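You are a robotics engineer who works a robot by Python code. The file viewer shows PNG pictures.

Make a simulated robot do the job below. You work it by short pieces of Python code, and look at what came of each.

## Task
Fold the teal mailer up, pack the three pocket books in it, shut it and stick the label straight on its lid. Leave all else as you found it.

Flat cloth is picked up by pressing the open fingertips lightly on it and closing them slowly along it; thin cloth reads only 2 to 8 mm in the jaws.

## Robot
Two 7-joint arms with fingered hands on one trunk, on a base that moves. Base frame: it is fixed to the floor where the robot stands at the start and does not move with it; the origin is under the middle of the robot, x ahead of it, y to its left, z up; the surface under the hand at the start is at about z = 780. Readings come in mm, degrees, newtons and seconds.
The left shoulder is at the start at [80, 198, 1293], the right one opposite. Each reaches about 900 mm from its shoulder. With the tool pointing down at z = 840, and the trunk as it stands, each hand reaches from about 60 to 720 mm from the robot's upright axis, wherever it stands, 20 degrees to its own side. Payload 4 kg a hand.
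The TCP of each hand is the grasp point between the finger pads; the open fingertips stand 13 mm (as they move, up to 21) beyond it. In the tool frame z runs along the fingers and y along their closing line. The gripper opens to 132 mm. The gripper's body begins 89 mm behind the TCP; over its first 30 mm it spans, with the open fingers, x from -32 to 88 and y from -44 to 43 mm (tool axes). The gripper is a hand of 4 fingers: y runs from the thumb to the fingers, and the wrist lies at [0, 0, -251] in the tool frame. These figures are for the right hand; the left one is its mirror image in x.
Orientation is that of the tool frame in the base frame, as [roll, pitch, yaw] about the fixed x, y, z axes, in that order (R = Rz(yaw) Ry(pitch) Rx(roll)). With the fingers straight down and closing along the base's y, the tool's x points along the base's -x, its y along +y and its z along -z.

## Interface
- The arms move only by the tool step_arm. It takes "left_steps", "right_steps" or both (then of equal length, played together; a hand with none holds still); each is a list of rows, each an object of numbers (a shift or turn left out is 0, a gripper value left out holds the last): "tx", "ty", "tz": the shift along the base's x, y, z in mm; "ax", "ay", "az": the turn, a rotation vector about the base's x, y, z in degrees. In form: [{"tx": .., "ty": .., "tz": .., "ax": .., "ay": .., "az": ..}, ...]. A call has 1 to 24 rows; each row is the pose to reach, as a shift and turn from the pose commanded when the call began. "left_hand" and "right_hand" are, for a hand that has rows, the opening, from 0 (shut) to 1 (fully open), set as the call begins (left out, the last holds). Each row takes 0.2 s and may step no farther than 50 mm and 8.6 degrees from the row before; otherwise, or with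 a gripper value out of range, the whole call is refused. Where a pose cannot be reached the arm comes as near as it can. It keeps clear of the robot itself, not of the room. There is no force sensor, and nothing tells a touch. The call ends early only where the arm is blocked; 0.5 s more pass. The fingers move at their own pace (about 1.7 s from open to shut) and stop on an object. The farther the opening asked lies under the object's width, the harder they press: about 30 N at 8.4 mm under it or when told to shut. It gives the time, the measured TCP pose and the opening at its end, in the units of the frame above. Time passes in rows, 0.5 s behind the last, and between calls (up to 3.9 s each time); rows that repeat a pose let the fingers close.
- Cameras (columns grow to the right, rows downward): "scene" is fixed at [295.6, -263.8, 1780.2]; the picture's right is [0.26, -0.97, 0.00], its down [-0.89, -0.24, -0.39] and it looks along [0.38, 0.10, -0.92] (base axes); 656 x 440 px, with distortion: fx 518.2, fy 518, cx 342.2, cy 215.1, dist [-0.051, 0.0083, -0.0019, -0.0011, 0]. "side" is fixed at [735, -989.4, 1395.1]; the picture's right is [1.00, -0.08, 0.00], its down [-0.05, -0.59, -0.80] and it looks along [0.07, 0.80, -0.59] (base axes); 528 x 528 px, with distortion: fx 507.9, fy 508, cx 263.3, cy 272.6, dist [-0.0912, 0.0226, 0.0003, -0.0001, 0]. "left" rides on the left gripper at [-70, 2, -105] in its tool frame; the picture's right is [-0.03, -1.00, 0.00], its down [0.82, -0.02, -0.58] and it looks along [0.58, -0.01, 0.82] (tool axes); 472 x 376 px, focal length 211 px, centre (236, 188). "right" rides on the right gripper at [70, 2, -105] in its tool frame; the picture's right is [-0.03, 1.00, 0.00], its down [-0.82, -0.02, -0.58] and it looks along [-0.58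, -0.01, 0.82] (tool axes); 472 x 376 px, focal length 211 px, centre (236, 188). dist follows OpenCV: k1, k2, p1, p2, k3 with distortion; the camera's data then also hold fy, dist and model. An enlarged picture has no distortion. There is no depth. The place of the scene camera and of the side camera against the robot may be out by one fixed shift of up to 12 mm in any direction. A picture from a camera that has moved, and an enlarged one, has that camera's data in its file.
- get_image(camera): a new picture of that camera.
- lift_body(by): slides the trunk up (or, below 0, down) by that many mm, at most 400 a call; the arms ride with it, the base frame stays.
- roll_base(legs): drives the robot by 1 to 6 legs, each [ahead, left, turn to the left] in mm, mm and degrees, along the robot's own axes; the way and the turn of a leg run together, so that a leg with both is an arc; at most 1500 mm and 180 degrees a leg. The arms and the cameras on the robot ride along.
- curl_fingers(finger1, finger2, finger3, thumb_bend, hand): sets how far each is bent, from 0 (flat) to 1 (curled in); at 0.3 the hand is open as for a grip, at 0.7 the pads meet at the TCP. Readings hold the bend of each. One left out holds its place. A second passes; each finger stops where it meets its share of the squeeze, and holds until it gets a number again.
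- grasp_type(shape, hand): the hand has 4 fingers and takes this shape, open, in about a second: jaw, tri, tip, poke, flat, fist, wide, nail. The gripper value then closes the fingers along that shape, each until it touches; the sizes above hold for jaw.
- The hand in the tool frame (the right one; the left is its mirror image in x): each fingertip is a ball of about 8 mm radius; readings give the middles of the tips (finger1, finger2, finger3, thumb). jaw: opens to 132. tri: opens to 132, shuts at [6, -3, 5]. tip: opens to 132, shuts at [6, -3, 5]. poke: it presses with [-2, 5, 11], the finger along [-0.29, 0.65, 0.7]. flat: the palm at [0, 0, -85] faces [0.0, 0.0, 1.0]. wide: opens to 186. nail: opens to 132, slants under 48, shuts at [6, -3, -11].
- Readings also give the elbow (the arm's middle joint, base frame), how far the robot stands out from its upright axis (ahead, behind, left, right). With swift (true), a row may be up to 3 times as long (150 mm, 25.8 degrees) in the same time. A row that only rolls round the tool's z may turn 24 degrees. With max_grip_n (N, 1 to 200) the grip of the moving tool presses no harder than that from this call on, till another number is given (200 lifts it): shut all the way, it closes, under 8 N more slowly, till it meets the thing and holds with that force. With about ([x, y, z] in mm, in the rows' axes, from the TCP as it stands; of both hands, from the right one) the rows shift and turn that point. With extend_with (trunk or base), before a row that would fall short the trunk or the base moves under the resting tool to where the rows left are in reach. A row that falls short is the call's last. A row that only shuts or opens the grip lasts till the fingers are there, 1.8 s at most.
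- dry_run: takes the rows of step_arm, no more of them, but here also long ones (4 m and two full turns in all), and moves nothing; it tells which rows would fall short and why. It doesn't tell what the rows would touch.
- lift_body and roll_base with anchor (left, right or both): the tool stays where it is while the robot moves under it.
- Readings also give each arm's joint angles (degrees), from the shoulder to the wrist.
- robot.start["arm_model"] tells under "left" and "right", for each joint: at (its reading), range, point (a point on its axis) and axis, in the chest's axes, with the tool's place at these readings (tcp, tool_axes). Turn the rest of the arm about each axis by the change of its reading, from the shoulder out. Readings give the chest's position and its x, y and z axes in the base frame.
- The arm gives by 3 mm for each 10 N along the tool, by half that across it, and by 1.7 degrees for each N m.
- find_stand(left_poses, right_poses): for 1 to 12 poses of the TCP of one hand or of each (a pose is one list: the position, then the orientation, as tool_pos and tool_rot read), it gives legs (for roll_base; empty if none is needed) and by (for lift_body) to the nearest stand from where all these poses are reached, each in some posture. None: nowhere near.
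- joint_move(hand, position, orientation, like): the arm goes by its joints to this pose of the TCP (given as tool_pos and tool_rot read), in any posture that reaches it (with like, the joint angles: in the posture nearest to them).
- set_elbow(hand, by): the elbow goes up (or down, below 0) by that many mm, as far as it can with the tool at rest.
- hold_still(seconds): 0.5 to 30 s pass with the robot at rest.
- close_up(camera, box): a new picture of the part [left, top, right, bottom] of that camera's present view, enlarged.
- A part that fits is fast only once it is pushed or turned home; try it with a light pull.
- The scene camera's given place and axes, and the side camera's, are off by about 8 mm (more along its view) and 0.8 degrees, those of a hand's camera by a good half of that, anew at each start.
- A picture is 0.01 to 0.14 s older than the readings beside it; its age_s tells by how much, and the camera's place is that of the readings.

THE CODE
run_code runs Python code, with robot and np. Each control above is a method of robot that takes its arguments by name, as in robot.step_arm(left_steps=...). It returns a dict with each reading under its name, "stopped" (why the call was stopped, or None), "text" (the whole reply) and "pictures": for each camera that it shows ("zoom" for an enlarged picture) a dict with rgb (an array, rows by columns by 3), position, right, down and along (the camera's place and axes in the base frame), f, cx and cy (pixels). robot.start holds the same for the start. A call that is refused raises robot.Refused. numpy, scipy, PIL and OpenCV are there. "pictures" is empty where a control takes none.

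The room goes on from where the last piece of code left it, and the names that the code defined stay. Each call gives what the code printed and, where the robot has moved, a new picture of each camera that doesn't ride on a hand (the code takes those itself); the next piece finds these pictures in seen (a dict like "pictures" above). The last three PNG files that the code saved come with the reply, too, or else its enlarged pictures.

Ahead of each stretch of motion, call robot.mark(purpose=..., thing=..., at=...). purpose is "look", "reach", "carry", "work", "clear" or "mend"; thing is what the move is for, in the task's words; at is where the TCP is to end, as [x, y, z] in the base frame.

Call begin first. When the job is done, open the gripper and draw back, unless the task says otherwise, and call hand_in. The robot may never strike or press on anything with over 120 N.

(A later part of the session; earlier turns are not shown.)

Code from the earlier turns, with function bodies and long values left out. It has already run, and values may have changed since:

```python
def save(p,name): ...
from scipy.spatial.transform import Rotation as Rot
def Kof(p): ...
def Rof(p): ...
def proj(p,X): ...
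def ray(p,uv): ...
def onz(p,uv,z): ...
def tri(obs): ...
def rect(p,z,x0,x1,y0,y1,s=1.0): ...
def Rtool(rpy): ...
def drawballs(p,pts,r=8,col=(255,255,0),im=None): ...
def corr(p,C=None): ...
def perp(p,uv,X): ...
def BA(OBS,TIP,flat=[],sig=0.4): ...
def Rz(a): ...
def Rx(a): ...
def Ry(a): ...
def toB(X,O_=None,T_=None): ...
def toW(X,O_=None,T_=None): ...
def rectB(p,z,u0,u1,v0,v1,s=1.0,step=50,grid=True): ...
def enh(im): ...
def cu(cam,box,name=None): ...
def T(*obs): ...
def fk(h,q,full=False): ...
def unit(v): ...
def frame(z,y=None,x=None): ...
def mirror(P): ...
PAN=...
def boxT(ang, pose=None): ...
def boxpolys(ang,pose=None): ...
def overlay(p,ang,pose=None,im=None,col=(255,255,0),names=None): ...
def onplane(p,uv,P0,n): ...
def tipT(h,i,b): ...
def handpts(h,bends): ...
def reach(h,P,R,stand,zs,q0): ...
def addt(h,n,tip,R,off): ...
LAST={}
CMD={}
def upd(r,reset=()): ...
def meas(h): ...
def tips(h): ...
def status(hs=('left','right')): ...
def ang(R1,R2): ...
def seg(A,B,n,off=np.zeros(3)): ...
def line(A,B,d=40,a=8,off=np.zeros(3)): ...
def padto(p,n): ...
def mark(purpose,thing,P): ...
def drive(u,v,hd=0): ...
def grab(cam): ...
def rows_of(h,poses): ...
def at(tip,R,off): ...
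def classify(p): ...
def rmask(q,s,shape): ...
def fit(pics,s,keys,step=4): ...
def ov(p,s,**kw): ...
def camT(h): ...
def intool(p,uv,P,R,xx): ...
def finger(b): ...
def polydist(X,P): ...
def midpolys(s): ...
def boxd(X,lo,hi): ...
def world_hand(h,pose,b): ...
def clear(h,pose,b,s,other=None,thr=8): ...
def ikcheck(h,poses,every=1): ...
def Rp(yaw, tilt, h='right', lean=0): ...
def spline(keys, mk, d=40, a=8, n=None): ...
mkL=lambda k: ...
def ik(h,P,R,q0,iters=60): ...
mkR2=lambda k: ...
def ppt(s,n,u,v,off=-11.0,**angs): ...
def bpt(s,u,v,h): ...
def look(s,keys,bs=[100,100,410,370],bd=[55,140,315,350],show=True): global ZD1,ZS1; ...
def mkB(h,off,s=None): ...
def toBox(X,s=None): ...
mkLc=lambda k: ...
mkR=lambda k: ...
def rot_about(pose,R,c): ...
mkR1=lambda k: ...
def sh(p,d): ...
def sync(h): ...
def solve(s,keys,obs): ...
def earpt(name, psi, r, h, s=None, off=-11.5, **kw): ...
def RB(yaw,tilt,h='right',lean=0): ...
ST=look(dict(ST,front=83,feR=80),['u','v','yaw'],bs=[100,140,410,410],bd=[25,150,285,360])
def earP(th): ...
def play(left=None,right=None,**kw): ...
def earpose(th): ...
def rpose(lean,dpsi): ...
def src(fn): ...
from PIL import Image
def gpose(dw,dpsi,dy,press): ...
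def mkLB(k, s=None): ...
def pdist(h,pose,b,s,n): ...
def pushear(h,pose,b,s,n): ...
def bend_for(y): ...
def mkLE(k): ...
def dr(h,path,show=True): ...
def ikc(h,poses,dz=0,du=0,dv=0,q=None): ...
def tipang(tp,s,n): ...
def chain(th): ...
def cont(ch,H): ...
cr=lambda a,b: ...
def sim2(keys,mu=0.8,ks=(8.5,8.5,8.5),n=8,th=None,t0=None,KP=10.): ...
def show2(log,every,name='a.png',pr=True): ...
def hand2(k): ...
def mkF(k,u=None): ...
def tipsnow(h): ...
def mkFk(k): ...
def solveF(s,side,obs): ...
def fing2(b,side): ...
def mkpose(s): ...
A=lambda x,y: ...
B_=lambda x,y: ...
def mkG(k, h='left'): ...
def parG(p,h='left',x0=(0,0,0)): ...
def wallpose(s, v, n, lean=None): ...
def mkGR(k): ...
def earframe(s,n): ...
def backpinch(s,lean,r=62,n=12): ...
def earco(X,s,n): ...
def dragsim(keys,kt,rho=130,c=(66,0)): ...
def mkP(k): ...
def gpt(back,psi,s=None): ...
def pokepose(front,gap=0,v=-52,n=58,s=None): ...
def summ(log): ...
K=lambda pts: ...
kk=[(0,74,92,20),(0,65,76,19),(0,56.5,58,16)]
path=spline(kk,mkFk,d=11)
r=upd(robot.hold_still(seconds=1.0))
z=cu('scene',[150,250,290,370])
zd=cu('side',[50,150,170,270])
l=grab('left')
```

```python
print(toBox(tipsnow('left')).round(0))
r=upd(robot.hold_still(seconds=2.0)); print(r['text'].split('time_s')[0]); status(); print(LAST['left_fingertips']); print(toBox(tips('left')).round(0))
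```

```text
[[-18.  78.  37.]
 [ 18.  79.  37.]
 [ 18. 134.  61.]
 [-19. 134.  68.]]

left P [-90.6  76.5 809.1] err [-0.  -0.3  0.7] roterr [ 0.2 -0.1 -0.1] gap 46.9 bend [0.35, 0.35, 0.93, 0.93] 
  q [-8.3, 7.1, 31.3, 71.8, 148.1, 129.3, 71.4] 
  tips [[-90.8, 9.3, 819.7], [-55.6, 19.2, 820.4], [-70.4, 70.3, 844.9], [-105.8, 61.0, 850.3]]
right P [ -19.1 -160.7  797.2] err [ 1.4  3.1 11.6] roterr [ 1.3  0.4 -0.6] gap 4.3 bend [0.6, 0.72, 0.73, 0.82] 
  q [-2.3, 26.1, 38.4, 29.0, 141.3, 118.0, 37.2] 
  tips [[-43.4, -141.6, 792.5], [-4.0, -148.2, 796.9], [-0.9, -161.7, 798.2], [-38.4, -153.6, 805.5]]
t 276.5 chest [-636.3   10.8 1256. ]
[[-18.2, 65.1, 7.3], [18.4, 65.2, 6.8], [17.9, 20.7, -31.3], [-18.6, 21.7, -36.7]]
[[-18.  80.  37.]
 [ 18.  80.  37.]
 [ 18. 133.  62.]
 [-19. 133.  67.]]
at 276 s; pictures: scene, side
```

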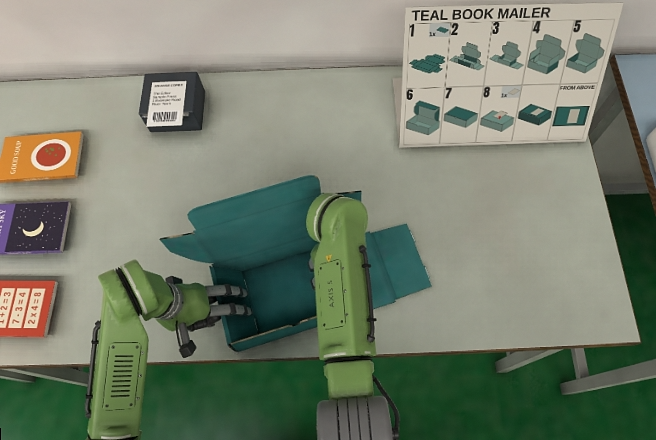

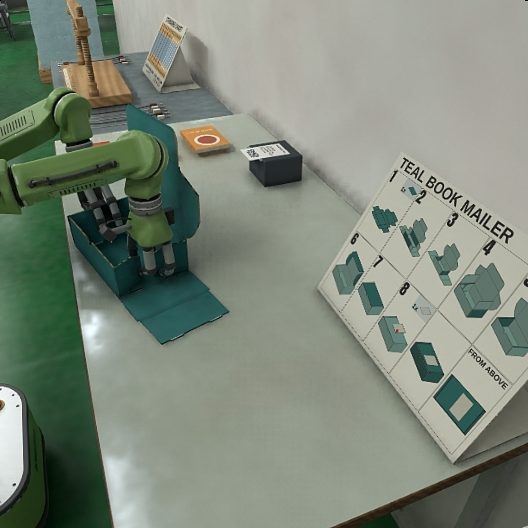

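```python
ax=Rz(ST['yaw'])@np.array([1.,0,0]); cO=tips('left')[2:].mean(0); pL0=CMD['left']
def swing(a,dz=0,dv=0): return sh(rot_about(pL0,Rot.from_rotvec(np.radians(a)*ax).as_matrix(),cO),Rz(ST['yaw'])@np.array([0,dv,dz]))
tl=np.array(LAST['left_fingertips'])
for a in(10,20,28,34):
    p=swing(a,-a*0.08); print(a,toBox(p[0]+tl@p[1].T).round(0).tolist(),[c for c in clear('left',p,[.35,.35,.88,.88],dict(ST,outL=90,strL=90,inL=90),other=(meas('right'),LAST['right_bend']),thr=10)])
path=[swing(a,-a*0.08) for a in(4,8,12,16,20,24)]
ikcheck('left',[swing(24),swing(36)])
play(left=path); status(); print(LAST['left_fingertips']); print(toBox(tips('left')).round(0))
z=cu('scene',[150,250,290,370]); zd=cu('side',[50,150,170,270]); l=grab('left')
Image.fromarray(np.clip(z['rgb']*1.5,0,255).astype(np.uint8)).save('a.png'); Image.fromarray(np.clip(zd['rgb']*1.5,0,255).astype(np.uint8)).save('b.png'); Image.fromarray(np.clip(l['rgb']*1.5,0,255).astype(np.uint8)).resize((944,752)).save('c.png')
```

```text
10 [[-18.0, 86.0, 27.0], [18.0, 86.0, 27.0], [18.0, 134.0, 60.0], [-19.0, 133.0, 66.0]] [('feL', 'tip3', 1.4), ('beL', 'tip2', -1.7), ('outL', 'tip3', -0.5), ('strL', 'f0_0', 3.4), ('inL', 'f0_0', 3.5)]
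20 [[-18.0, 93.0, 18.0], [18.0, 93.0, 19.0], [18.0, 134.0, 60.0], [-19.0, 133.0, 65.0]] [('feL', 'tip3', 3.6), ('beL', 'tip2', 0.5), ('outL', 'tip3', 1.7), ('strL', 'f0_0', 2.9), ('inL', 'f0_0', 2.6)]
28 [[-18.0, 99.0, 12.0], [18.0, 99.0, 13.0], [18.0, 135.0, 59.0], [-19.0, 133.0, 65.0]] [('table', 'tip0', 9.6), ('base', 'tip0', 6.6), ('feL', 'tip3', 5.3), ('beL', 'tip2', 2.2), ('outL', 'tip2', 3.4), ('strL', 'f1_0', 2.5), ('inL', 'f1_0', 2.0)]
34 [[-18.0, 105.0, 9.0], [18.0, 105.0, 9.0], [18.0, 135.0, 59.0], [-19.0, 132.0, 64.0]] [('table', 'tip0', 5.7), ('base', 'tip0', 2.7), ('feL', 'tip3', 6.6), ('beL', 'tip2', 3.5), ('outL', 'tip2', 4.6), ('strL', 'f0_0', 3.2), ('inL', 'tip0', 1.5)]
  0 [-18.   9.  51.  42. 122. 135.  71.] 0.0 0.0 elbow [-377.  150. 1037.]
  1 [-22.  15.  55.  24. 113. 135.  74.] 0.0 0.0 elbow [-358.  128. 1072.]
left P [-94.7  90.6 814.8] err [-0.1 -0.5  0.3] roterr [-0.3 -0.2 -0.4] gap 47.7 bend [0.37, 0.38, 0.93, 0.96] 
  q [-17.6, 13.4, 37.2, 55.6, 116.8, 142.9, 64.5] 
  tips [[-96.5, 28.6, 799.4], [-62.2, 37.7, 798.9], [-71.0, 71.5, 843.1], [-105.8, 60.1, 852.1]]
right P [ -19.2 -160.7  797.2] err [ 1.3  3.1 11.6] roterr [ 1.3  0.4 -0.6] gap 4.3 bend [0.6, 0.72, 0.73, 0.82] 
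  q [-2.3, 26.1, 38.5, 29.0, 141.3, 118.0, 37.2] 
  tips [[-43.5, -141.6, 792.5], [-4.1, -148.1, 796.9], [-1.0, -161.6, 798.2], [-38.5, -153.6, 805.5]]
t 278.1 chest [-636.3   11.  1256. ]
[[-18.1, 60.9, 7.3], [17.4, 61.2, 7.8], [17.9, 20.7, -31.3], [-18.7, 21.3, -40.6]]
[[-19. 100.  16.]
 [ 17.  99.  16.]
 [ 17. 134.  60.]
 [-19. 133.  69.]]
at 278 s; pictures: scene, side, a.png, b.png, c.png
```

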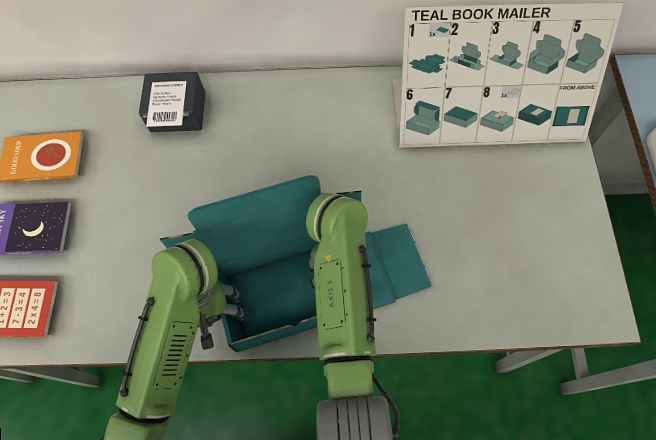

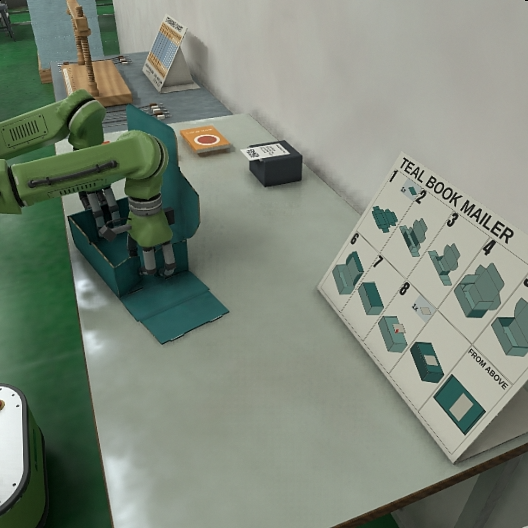

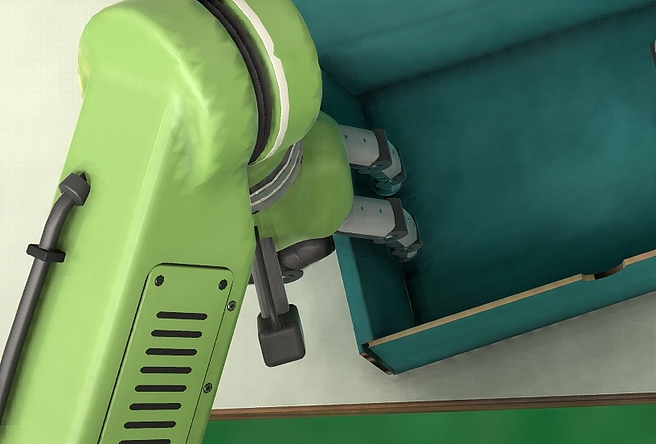

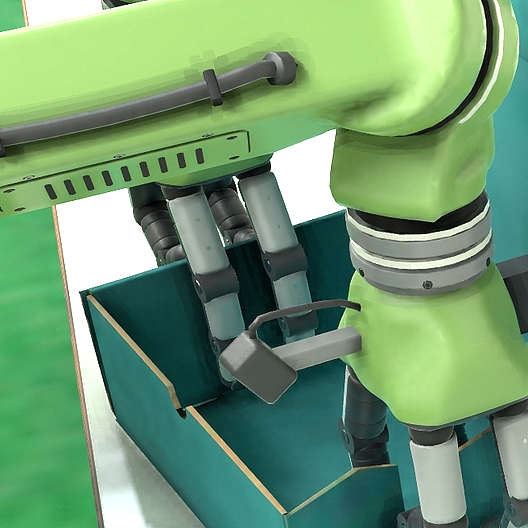

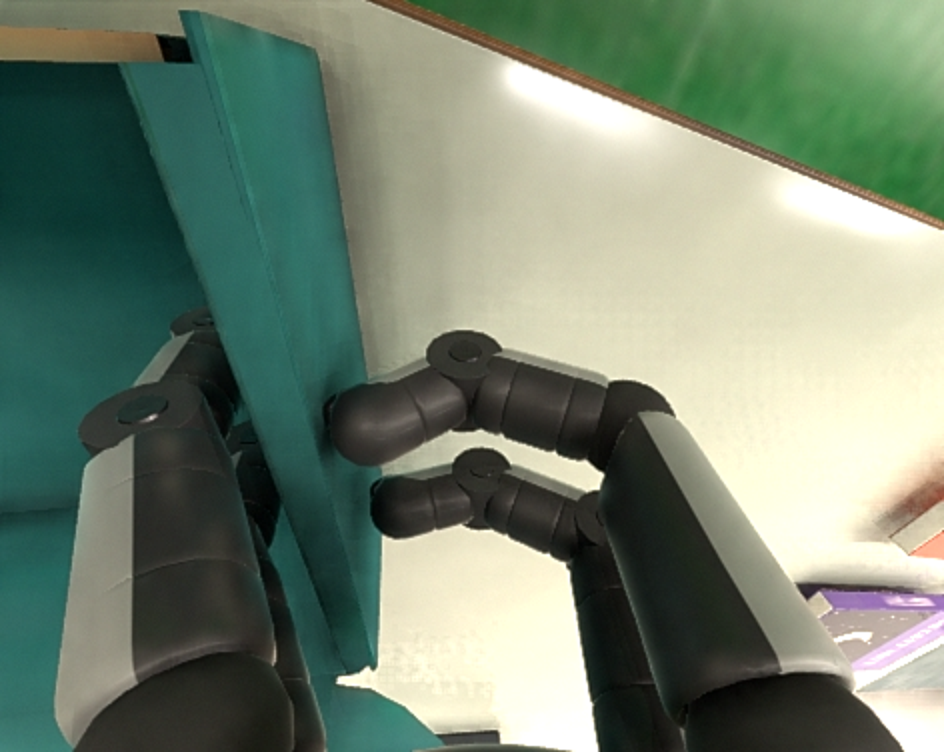

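```python
_step=robot.step_arm
def lastreply(): return REPLY
class Spy:
    pass
path=[swing(a,-1.9+(a-24)*0.12,(a-24)*0.1) for a in(27,30,33)]
rows=rows_of('left',path); r=robot.step_arm(left_steps=rows); CMD['left']=path[-1]; upd(r)
print([ln for ln in r['text'].split('\n') if not ln.startswith(('left_','right_','chest','trunk','robot x','stands'))]); status(); print(LAST['left_fingertips']); print(toBox(tips('left')).round(0))
z=cu('scene',[190,270,270,360]); zd=cu('side',[50,150,170,270]); l=grab('left')
Image.fromarray(np.clip(z['rgb']*1.8,0,255).astype(np.uint8)).save('a.png'); Image.fromarray(np.clip(zd['rgb']*1.5,0,255).astype(np.uint8)).save('b.png'); Image.fromarray(np.clip(l['rgb']*1.5,0,255).astype(np.uint8)).resize((944,752)).save('c.png')
```

```text
['time_s: 279.2', "left joints allow a turn about the tool's z of: [250.0, -120.0]"]
left P [-96.3  95.1 822.2] err [-0.2 -1.3  2.1] roterr [-0.4  0.1 -0.5] gap 43.1 bend [0.37, 0.37, 0.93, 0.97] 
  q [-20.7, 16.9, 38.9, 47.0, 106.2, 147.0, 62.2] 
  tips [[-98.1, 34.9, 796.5], [-64.2, 43.6, 796.9], [-71.4, 72.0, 846.2], [-105.3, 58.6, 849.1]]
right P [ -19.1 -160.8  797.1] err [ 1.4  3.  11.5] roterr [ 1.3  0.4 -0.6] gap 4.3 bend [0.6, 0.72, 0.73, 0.82] 
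  q [-2.3, 26.1, 38.5, 29.0, 141.3, 118.0, 37.2] 
  tips [[-43.5, -141.7, 792.4], [-4.0, -148.3, 796.8], [-0.9, -161.8, 798.1], [-38.4, -153.7, 805.4]]
t 279.2 chest [-636.2   10.8 1256. ]
[[-17.4, 62.6, 8.2], [17.6, 62.9, 7.6], [17.9, 20.7, -31.3], [-18.4, 23.8, -35.1]]
[[-19. 106.  14.]
 [ 16. 105.  14.]
 [ 17. 135.  63.]
 [-19. 131.  66.]]
at 279 s; pictures: scene, side, a.png, b.png, c.png
```

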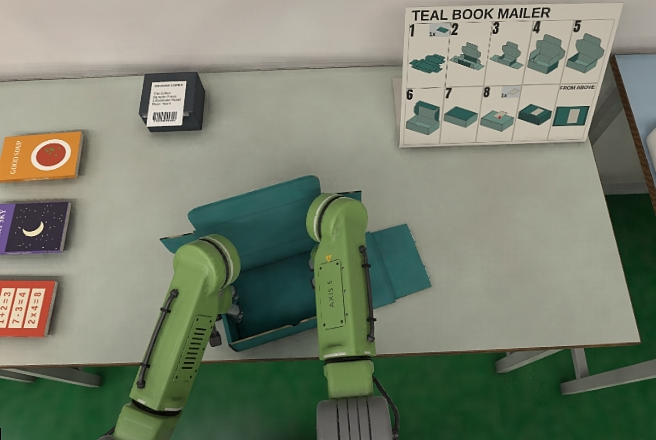

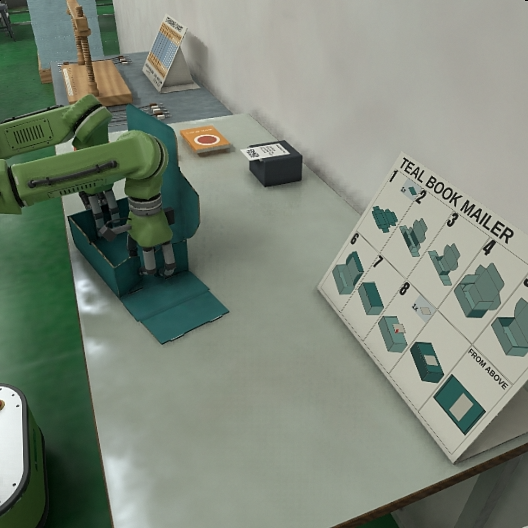

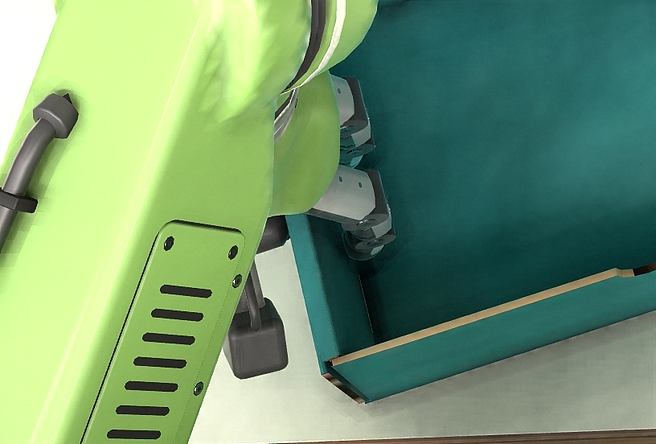

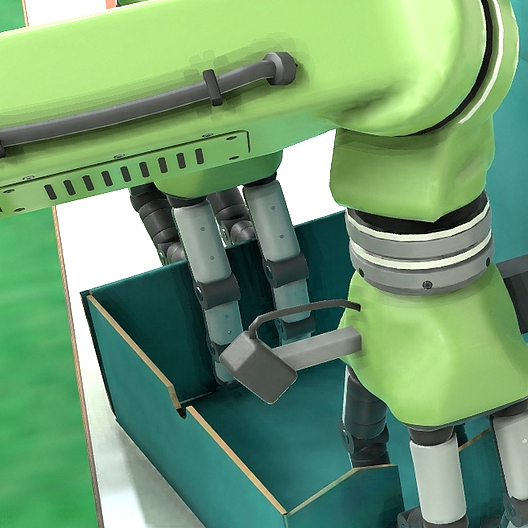

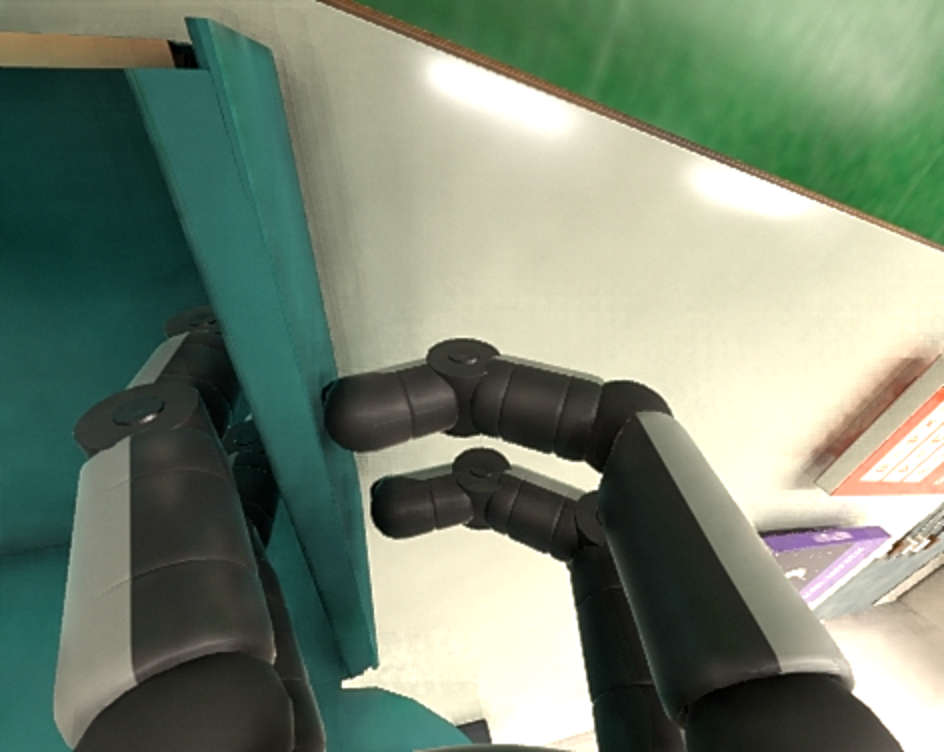

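```python
z=cu('scene',[222,305,262,350]); zd=cu('side',[62,205,132,275]); l=cu('left',[20,0,200,140])
Image.fromarray(np.clip(z['rgb']*3.0,0,255).astype(np.uint8)).resize((1312,888)).save('a.png'); Image.fromarray(np.clip(zd['rgb']*2.5,0,255).astype(np.uint8)).resize((1056,1056)).save('b.png'); Image.fromarray(np.clip(l['rgb']*1.8,0,255).astype(np.uint8)).resize((944,752)).save('c.png')
for u in(-57,-25): print([ (proj(corr(z),toW(bpt(ST,u,v,0)))*2).round(0) for v in(112.5,118)])
```

```text
[array([612., 691.]), array([557., 708.])]
[array([538., 380.]), array([484., 397.])]
at 279 s; pictures: a.png, b.png, c.png
```

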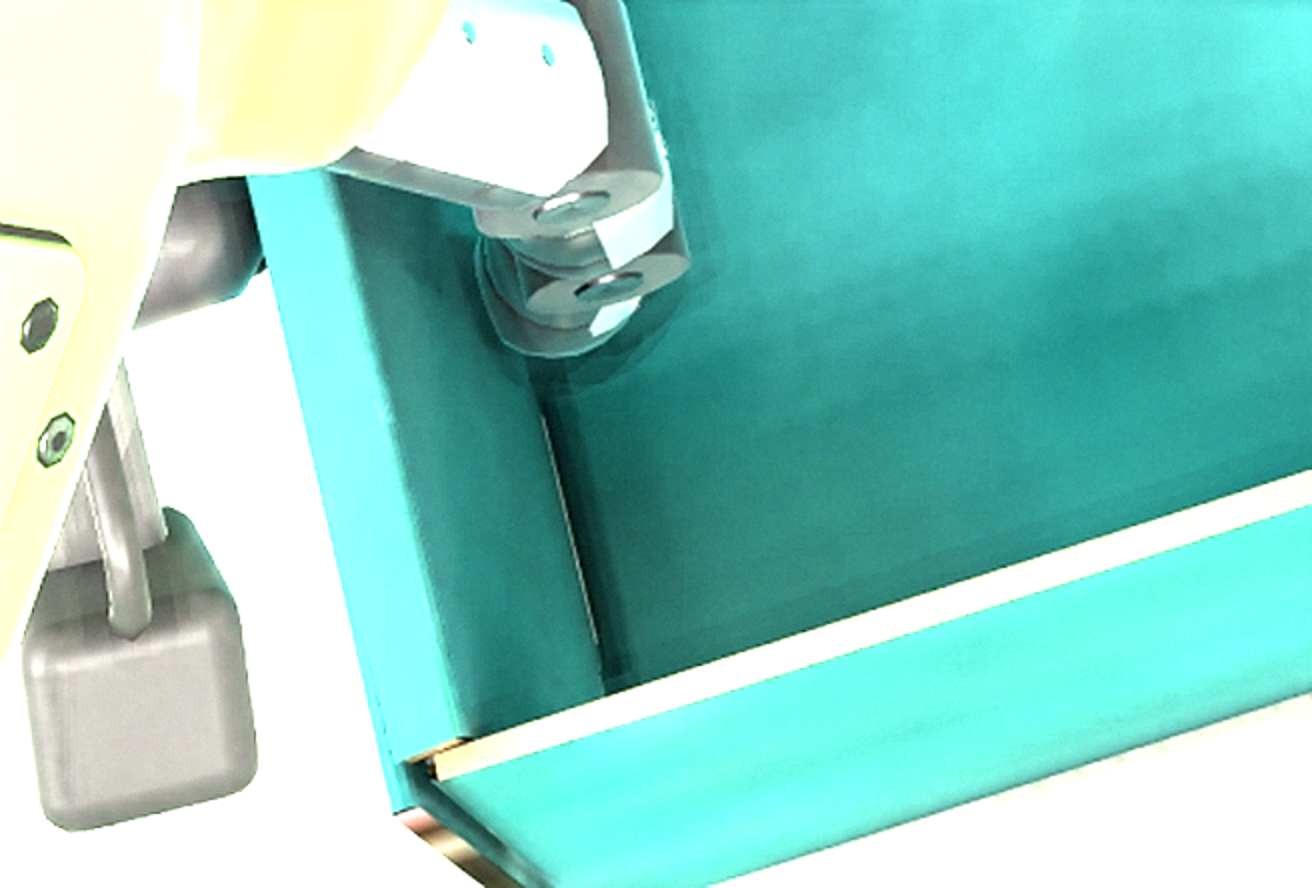

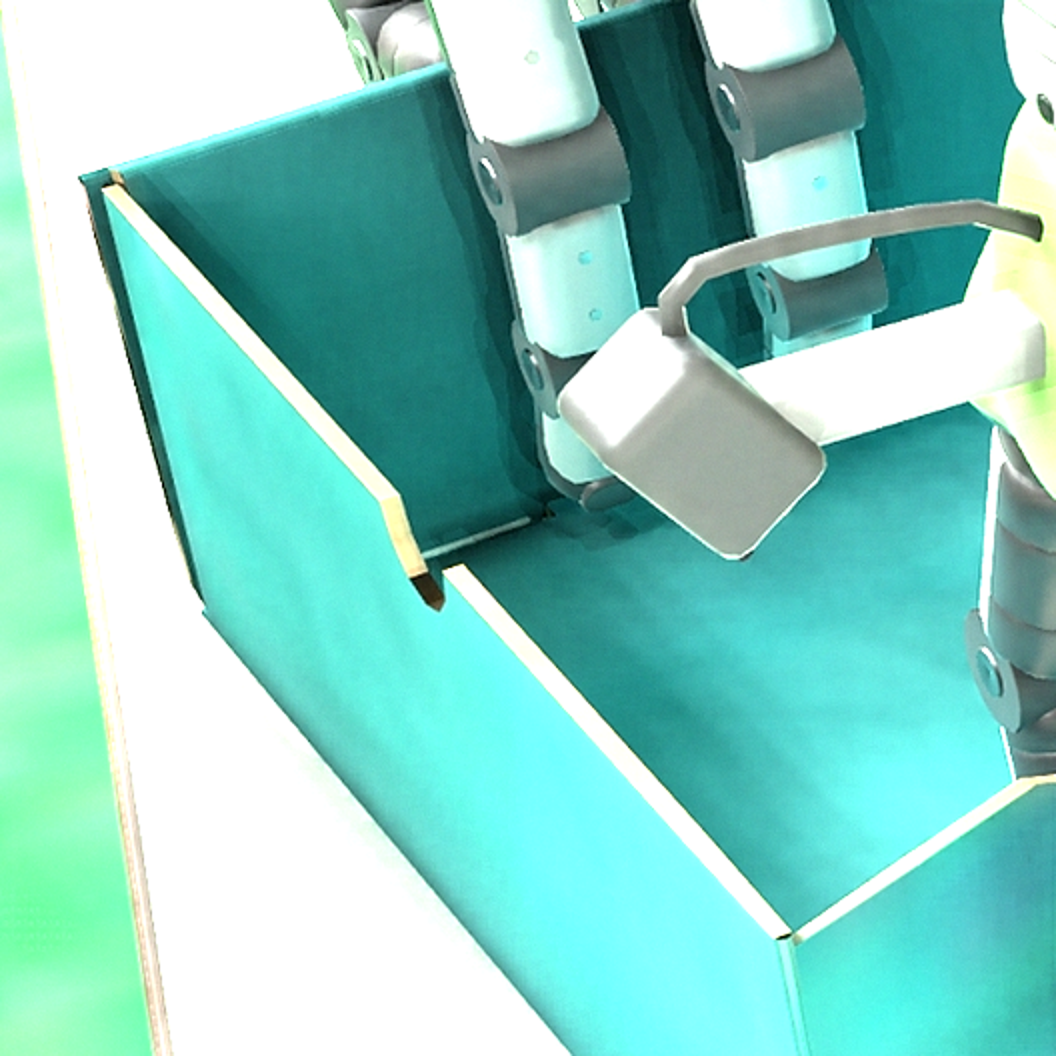

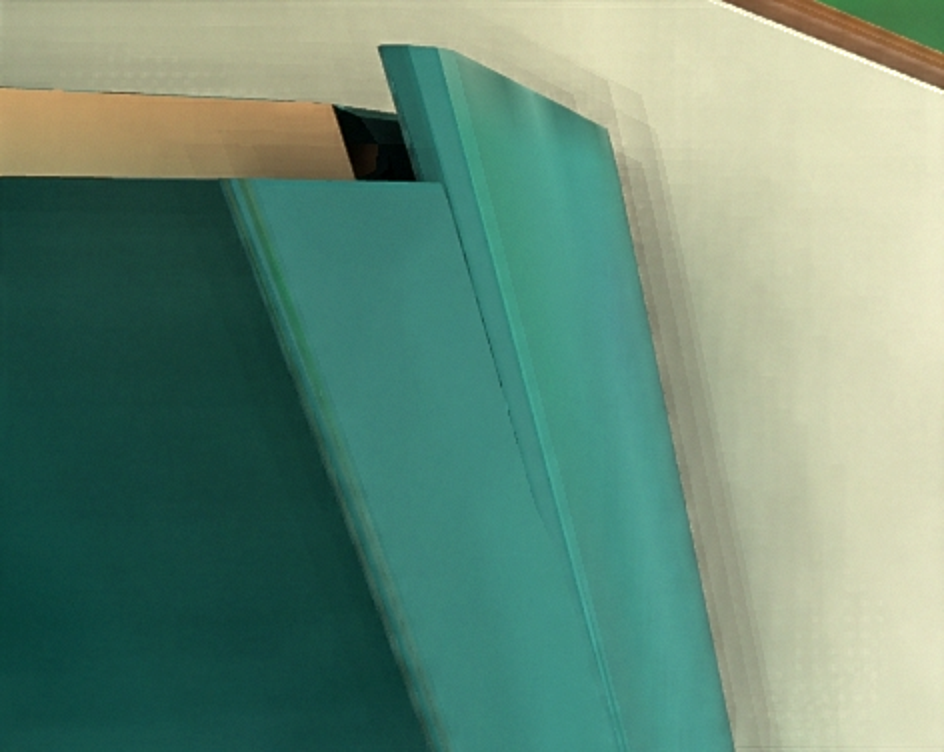

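```python
Rb=Rz(ST['yaw']); p0=CMD['left']
path=[sh(p0,Rb@np.array(d)) for d in((0,1.5,0),(0,3,-1),(0,3.5,-3),(0,3.5,-5))]
r=robot.step_arm(left_steps=rows_of('left',path)); CMD['left']=path[-1]; upd(r)
print([ln for ln in r['text'].split('\n') if not ln.startswith(('left_','right_','chest','trunk','robot x','stands'))]); status(); print(LAST['left_fingertips']); print(toBox(tips('left')).round(1))
def tabpics():
    z=cu('scene',[222,305,262,350]); zd=cu('side',[62,205,132,275]); l=cu('left',[20,0,200,140])
    Image.fromarray(np.clip(z['rgb']*3.0,0,255).astype(np.uint8)).resize((1312,888)).save('a.png'); Image.fromarray(np.clip(zd['rgb']*2.5,0,255).astype(np.uint8)).resize((1056,1056)).save('b.png'); Image.fromarray(np.clip(l['rgb']*1.8,0,255).astype(np.uint8)).resize((944,752)).save('c.png')
tabpics()
```

```text
['time_s: 280.4', "left joints allow a turn about the tool's z of: [250.0, -120.0]"]
left P [-95.5  96.4 817.7] err [ 1.5 -3.3  2.6] roterr [-0.4  0.1 -0.6] gap 41.4 bend [0.37, 0.37, 0.93, 0.95] 
  q [-20.5, 17.0, 37.9, 47.5, 107.1, 146.0, 62.9] 
  tips [[-99.0, 36.5, 792.9], [-63.6, 45.4, 793.0], [-70.7, 73.3, 841.7], [-104.8, 61.0, 843.0]]
right P [ -19.2 -161.   797.1] err [ 1.3  2.8 11.5] roterr [ 1.6  0.2 -0.6] gap 4.3 bend [0.6, 0.72, 0.73, 0.82] 
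  q [-2.3, 26.1, 38.5, 29.1, 141.4, 118.0, 37.2] 
  tips [[-43.5, -141.9, 792.5], [-4.1, -148.5, 796.9], [-1.0, -162.0, 798.1], [-38.5, -153.9, 805.4]]
t 280.4 chest [-638.     9.3 1255.9]
[[-18.8, 61.7, 7.6], [17.7, 62.2, 7.2], [17.9, 20.7, -31.3], [-18.2, 23.3, -33.3]]
[[-19.  108.    9.9]
 [ 17.5 107.   10. ]
 [ 18.2 135.8  58.7]
 [-17.9 133.1  60. ]]
at 280 s; pictures: scene, side, a.png, b.png, c.png
```

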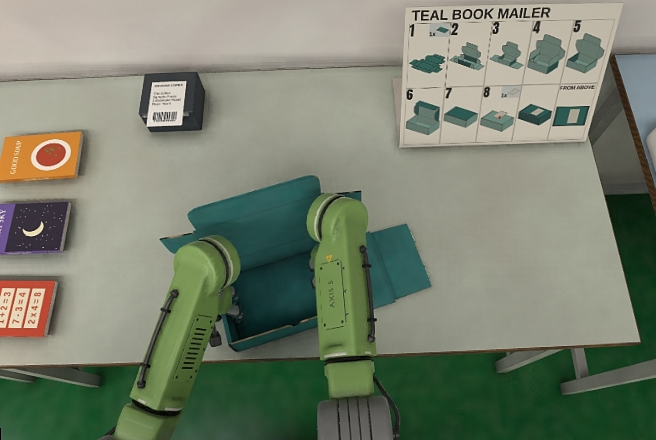

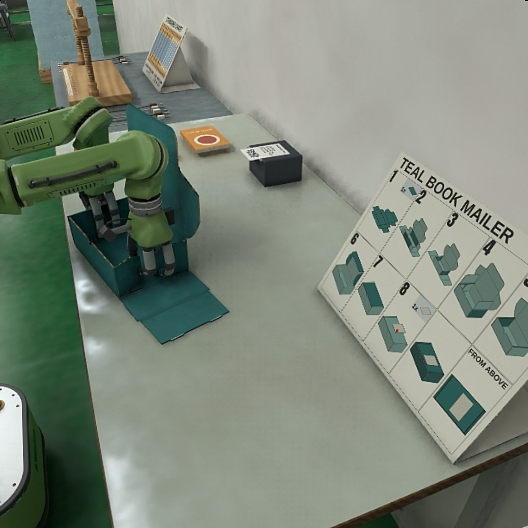

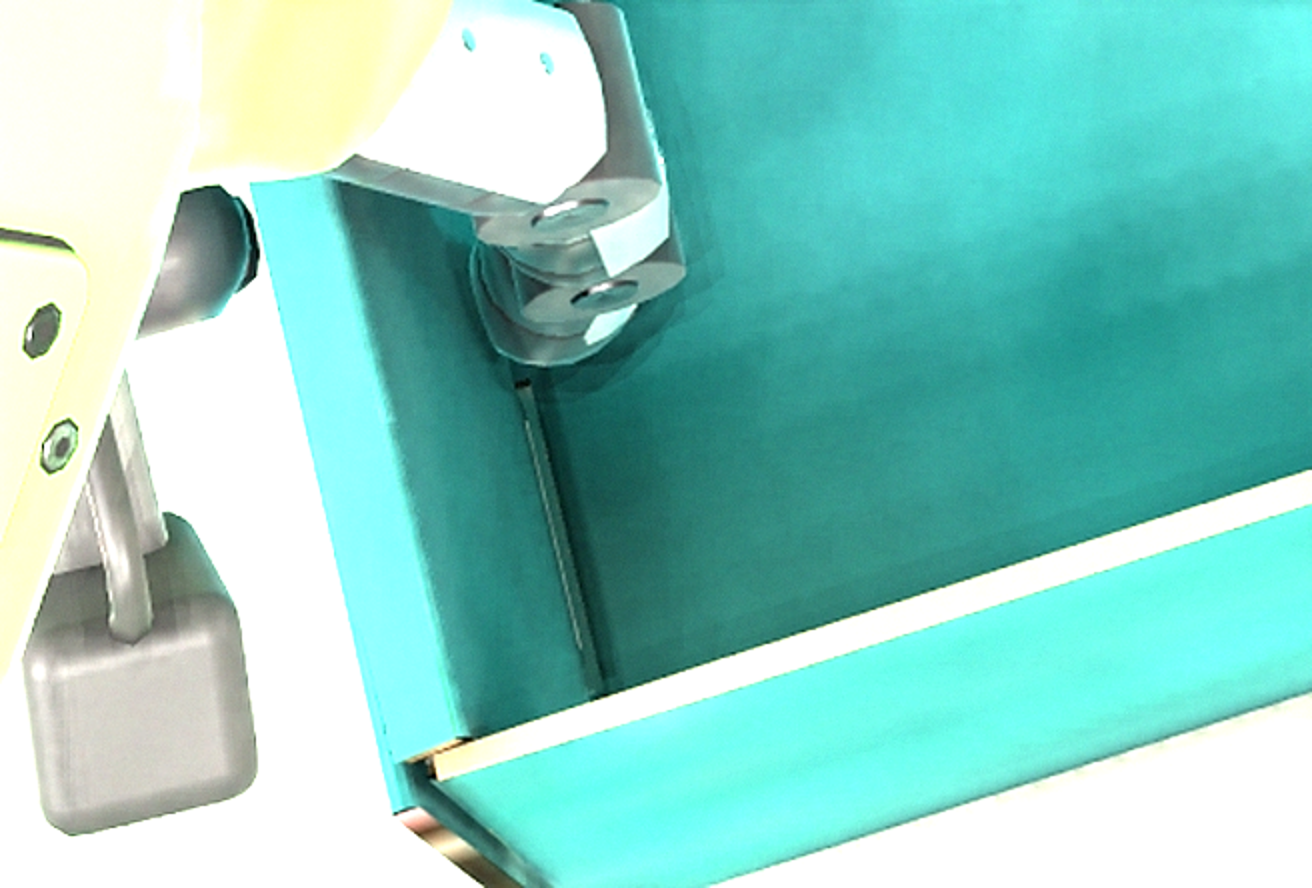

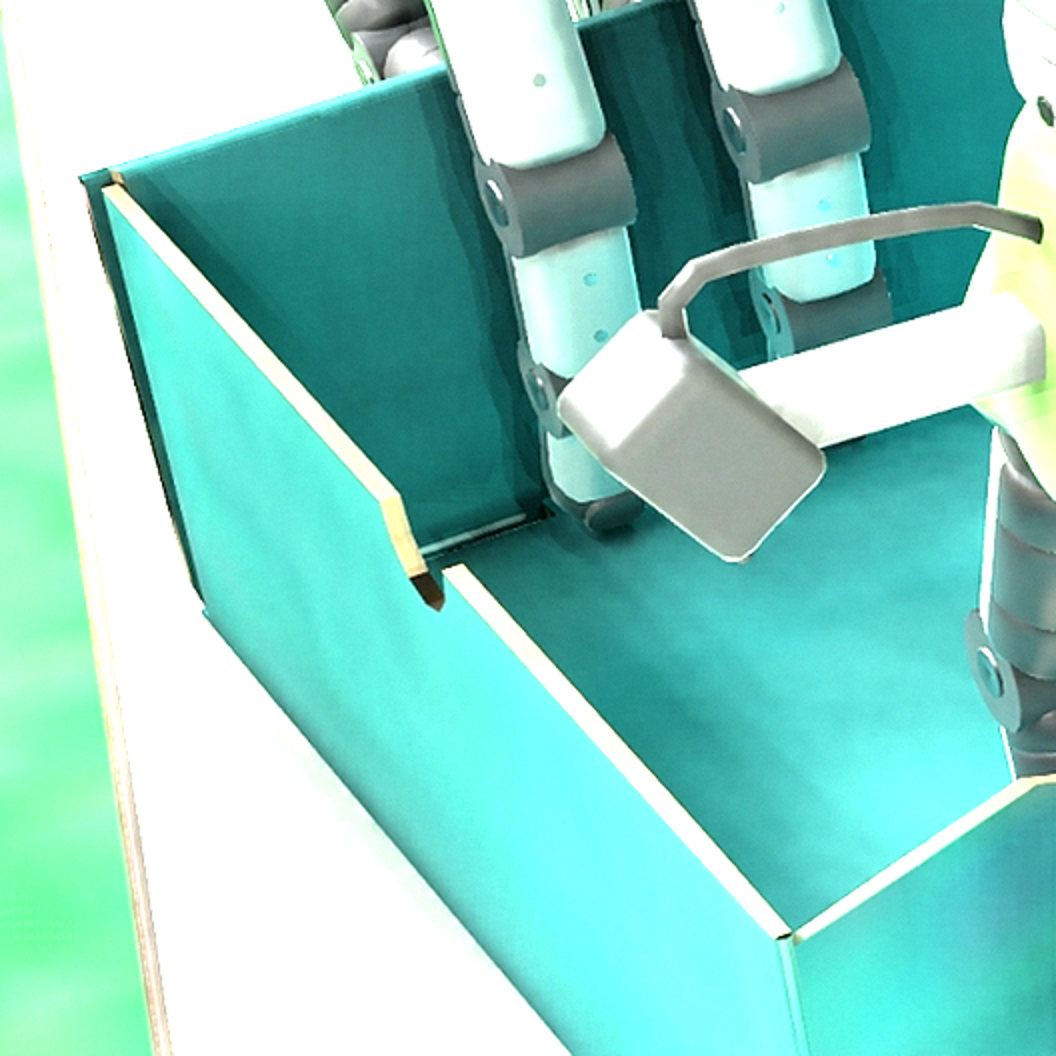

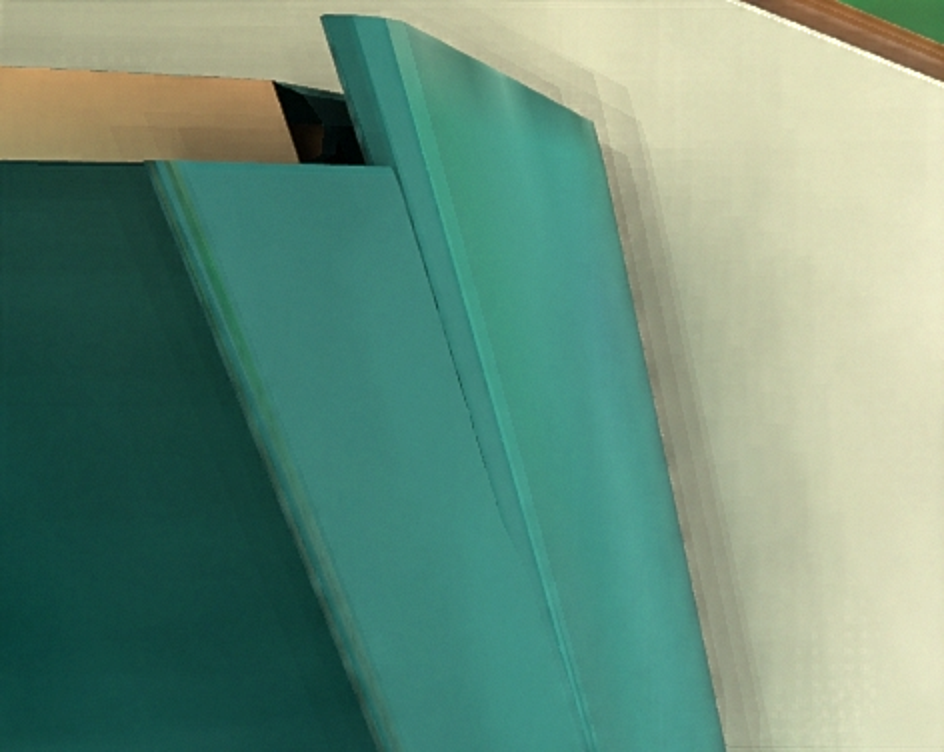

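```python
X=toW(ppt(ST,'inR',-41,-278,0)); zd0=grab('side'); sc0=grab('scene')
a=proj(corr(zd0),X); b=proj(corr(sc0),X)
z1=cu('side',[a[0]-22,a[1]-22,a[0]+22,a[1]+22]); z2=cu('scene',[b[0]-27,b[1]-18,b[0]+27,b[1]+18])
X2=toW(bpt(ST,-35,113,2)); a=proj(corr(zd0),X2); z3=cu('side',[a[0]-22,a[1]-22,a[0]+22,a[1]+22])
g_=lambda z,k:np.clip(z['rgb']*k,0,255).astype(np.uint8)
Image.fromarray(np.hstack([g_(z1,1.3),g_(z3,3.0)])).resize((1584,792)).save('a.png'); Image.fromarray(g_(z2,1.5)).resize((1312,888)).save('b.png')
print(z1['f'],z2['f'],z3['f'])
```

```text
6012.8 6240.4 5886.1
at 280 s; pictures: a.png, b.png
```

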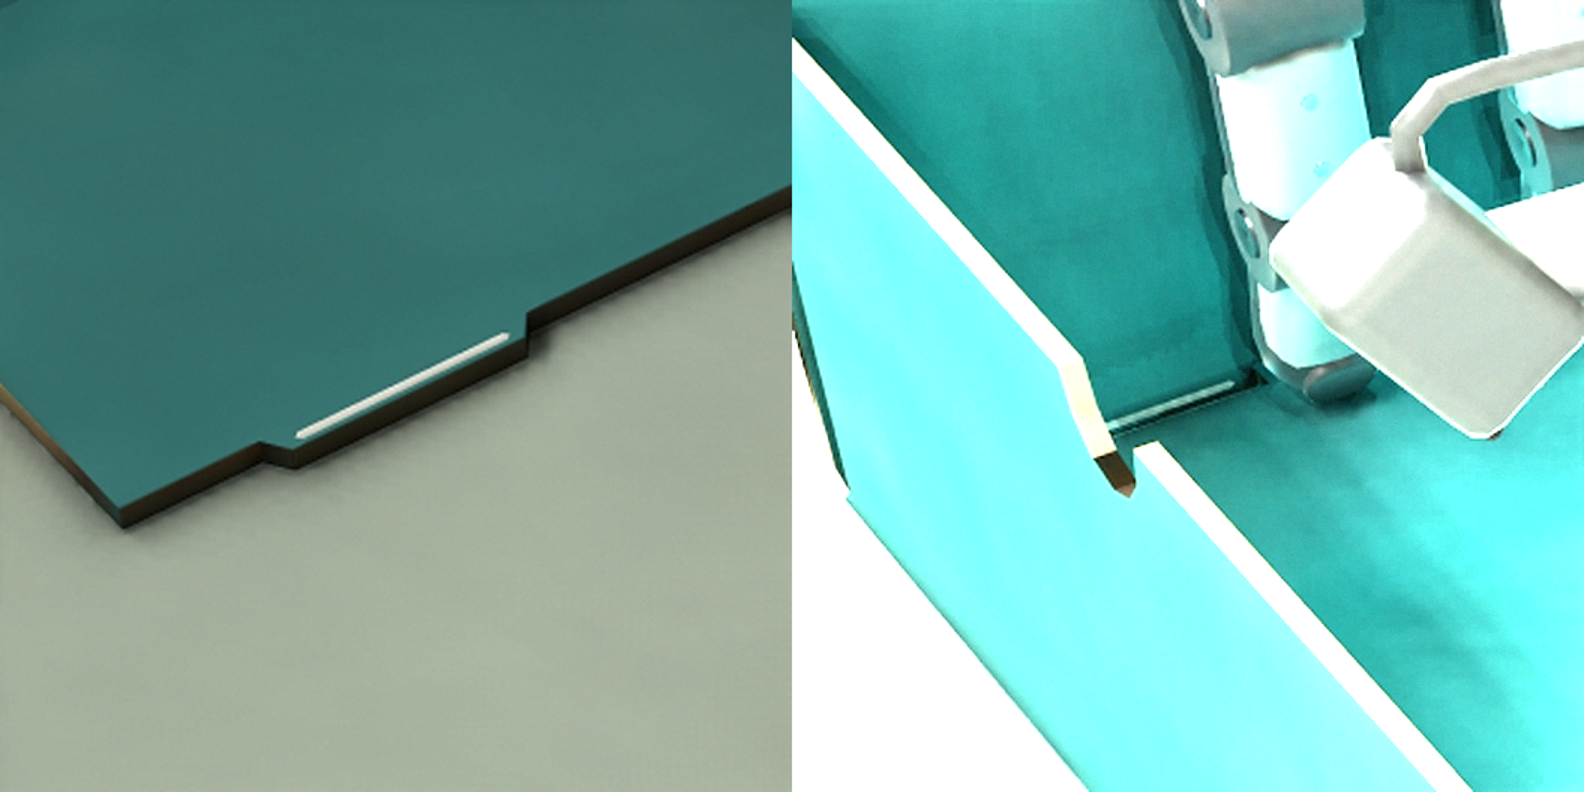

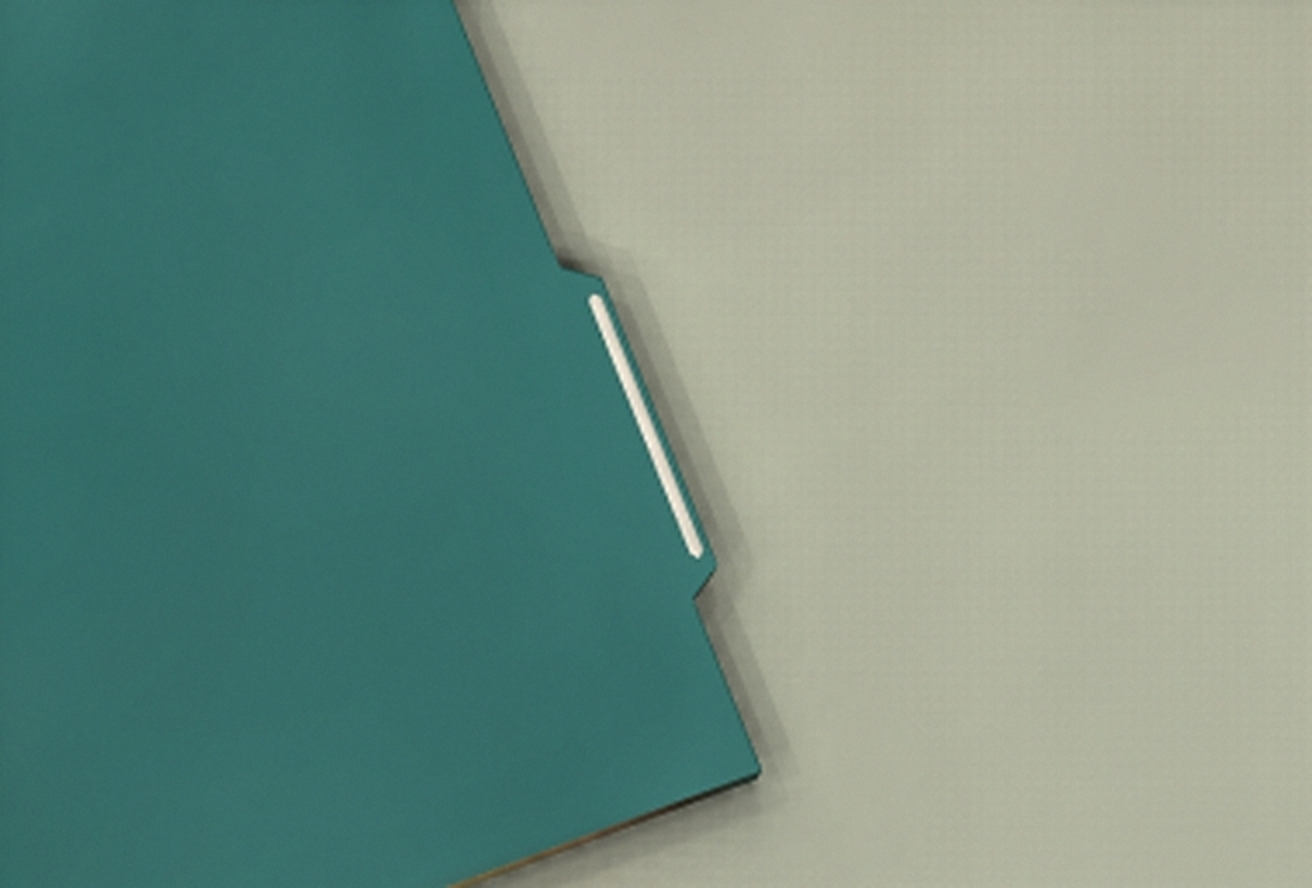

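```python
import inspect
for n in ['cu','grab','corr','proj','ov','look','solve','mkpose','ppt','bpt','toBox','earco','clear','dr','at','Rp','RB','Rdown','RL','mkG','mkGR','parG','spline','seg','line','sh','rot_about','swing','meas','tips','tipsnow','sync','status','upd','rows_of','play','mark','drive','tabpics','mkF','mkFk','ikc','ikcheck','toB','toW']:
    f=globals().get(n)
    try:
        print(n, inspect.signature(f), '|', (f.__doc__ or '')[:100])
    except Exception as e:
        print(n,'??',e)
print(ST)
print(PAN)
status()
```

```text
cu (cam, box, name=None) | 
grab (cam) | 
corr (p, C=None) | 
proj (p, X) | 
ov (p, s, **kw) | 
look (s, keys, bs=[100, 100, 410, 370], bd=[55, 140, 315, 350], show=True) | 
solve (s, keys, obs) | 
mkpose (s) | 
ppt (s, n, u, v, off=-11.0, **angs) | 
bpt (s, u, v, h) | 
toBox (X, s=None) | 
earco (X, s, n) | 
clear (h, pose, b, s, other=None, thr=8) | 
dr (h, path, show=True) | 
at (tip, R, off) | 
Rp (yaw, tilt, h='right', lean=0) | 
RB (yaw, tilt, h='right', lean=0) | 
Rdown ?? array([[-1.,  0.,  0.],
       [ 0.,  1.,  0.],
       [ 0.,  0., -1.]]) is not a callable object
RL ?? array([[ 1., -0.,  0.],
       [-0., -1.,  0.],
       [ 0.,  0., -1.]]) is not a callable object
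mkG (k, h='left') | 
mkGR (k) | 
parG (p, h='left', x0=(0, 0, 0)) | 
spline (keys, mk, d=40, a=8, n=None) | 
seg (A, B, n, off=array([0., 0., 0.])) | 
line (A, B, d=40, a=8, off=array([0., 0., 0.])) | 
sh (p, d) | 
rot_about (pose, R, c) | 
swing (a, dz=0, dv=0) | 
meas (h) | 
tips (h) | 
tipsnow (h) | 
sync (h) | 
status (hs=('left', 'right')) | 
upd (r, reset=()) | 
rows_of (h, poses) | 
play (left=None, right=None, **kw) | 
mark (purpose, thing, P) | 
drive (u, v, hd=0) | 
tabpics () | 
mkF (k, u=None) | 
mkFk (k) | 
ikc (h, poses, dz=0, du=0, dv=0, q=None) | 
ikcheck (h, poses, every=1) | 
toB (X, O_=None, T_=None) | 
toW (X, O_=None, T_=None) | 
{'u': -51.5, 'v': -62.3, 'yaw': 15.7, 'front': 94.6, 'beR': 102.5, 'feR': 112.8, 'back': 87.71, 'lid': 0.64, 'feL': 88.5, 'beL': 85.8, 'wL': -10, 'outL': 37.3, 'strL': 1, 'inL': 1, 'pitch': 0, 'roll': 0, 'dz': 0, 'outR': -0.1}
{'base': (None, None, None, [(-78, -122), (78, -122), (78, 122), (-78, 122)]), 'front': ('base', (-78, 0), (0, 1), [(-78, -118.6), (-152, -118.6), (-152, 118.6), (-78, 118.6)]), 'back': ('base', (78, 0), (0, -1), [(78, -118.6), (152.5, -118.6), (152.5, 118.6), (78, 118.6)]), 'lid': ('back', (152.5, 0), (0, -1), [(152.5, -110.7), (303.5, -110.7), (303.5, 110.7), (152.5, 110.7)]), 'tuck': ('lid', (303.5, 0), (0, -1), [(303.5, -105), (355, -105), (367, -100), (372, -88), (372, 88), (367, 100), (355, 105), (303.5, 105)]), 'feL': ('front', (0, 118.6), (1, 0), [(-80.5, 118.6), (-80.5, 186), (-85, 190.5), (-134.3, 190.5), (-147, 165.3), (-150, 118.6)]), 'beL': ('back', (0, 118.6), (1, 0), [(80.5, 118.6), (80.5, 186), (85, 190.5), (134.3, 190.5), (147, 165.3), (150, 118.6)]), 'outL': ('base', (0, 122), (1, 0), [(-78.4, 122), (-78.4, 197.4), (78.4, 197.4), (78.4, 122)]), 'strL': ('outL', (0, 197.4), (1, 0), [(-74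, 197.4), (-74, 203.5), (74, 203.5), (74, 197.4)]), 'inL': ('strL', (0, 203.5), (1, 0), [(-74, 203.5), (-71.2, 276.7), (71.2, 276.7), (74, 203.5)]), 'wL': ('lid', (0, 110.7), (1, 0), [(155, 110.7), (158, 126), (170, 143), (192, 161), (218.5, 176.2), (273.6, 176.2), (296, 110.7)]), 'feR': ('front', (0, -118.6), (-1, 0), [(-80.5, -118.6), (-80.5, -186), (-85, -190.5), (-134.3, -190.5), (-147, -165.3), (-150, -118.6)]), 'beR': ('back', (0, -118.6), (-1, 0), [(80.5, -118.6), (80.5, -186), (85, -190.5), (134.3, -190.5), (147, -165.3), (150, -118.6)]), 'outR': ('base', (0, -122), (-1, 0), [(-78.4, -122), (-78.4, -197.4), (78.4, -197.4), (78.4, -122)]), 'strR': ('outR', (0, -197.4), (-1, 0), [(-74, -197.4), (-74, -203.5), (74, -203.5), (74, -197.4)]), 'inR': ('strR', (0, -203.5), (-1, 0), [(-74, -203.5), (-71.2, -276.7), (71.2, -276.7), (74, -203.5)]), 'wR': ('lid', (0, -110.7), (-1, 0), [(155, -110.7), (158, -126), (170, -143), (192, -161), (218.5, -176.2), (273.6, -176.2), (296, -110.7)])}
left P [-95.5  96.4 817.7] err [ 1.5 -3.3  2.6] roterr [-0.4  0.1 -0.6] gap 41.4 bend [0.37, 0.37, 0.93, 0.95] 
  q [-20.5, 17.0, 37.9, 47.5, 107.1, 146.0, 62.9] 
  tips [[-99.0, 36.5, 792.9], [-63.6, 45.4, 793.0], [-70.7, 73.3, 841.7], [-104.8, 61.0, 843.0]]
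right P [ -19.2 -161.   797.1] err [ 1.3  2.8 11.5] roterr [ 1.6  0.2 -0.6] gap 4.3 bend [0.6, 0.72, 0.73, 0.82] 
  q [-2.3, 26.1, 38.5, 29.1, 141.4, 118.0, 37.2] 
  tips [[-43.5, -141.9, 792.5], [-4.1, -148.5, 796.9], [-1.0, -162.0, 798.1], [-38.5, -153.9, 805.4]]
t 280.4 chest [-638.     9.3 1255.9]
at 280 s; pictures: none, as the robot has not moved
```

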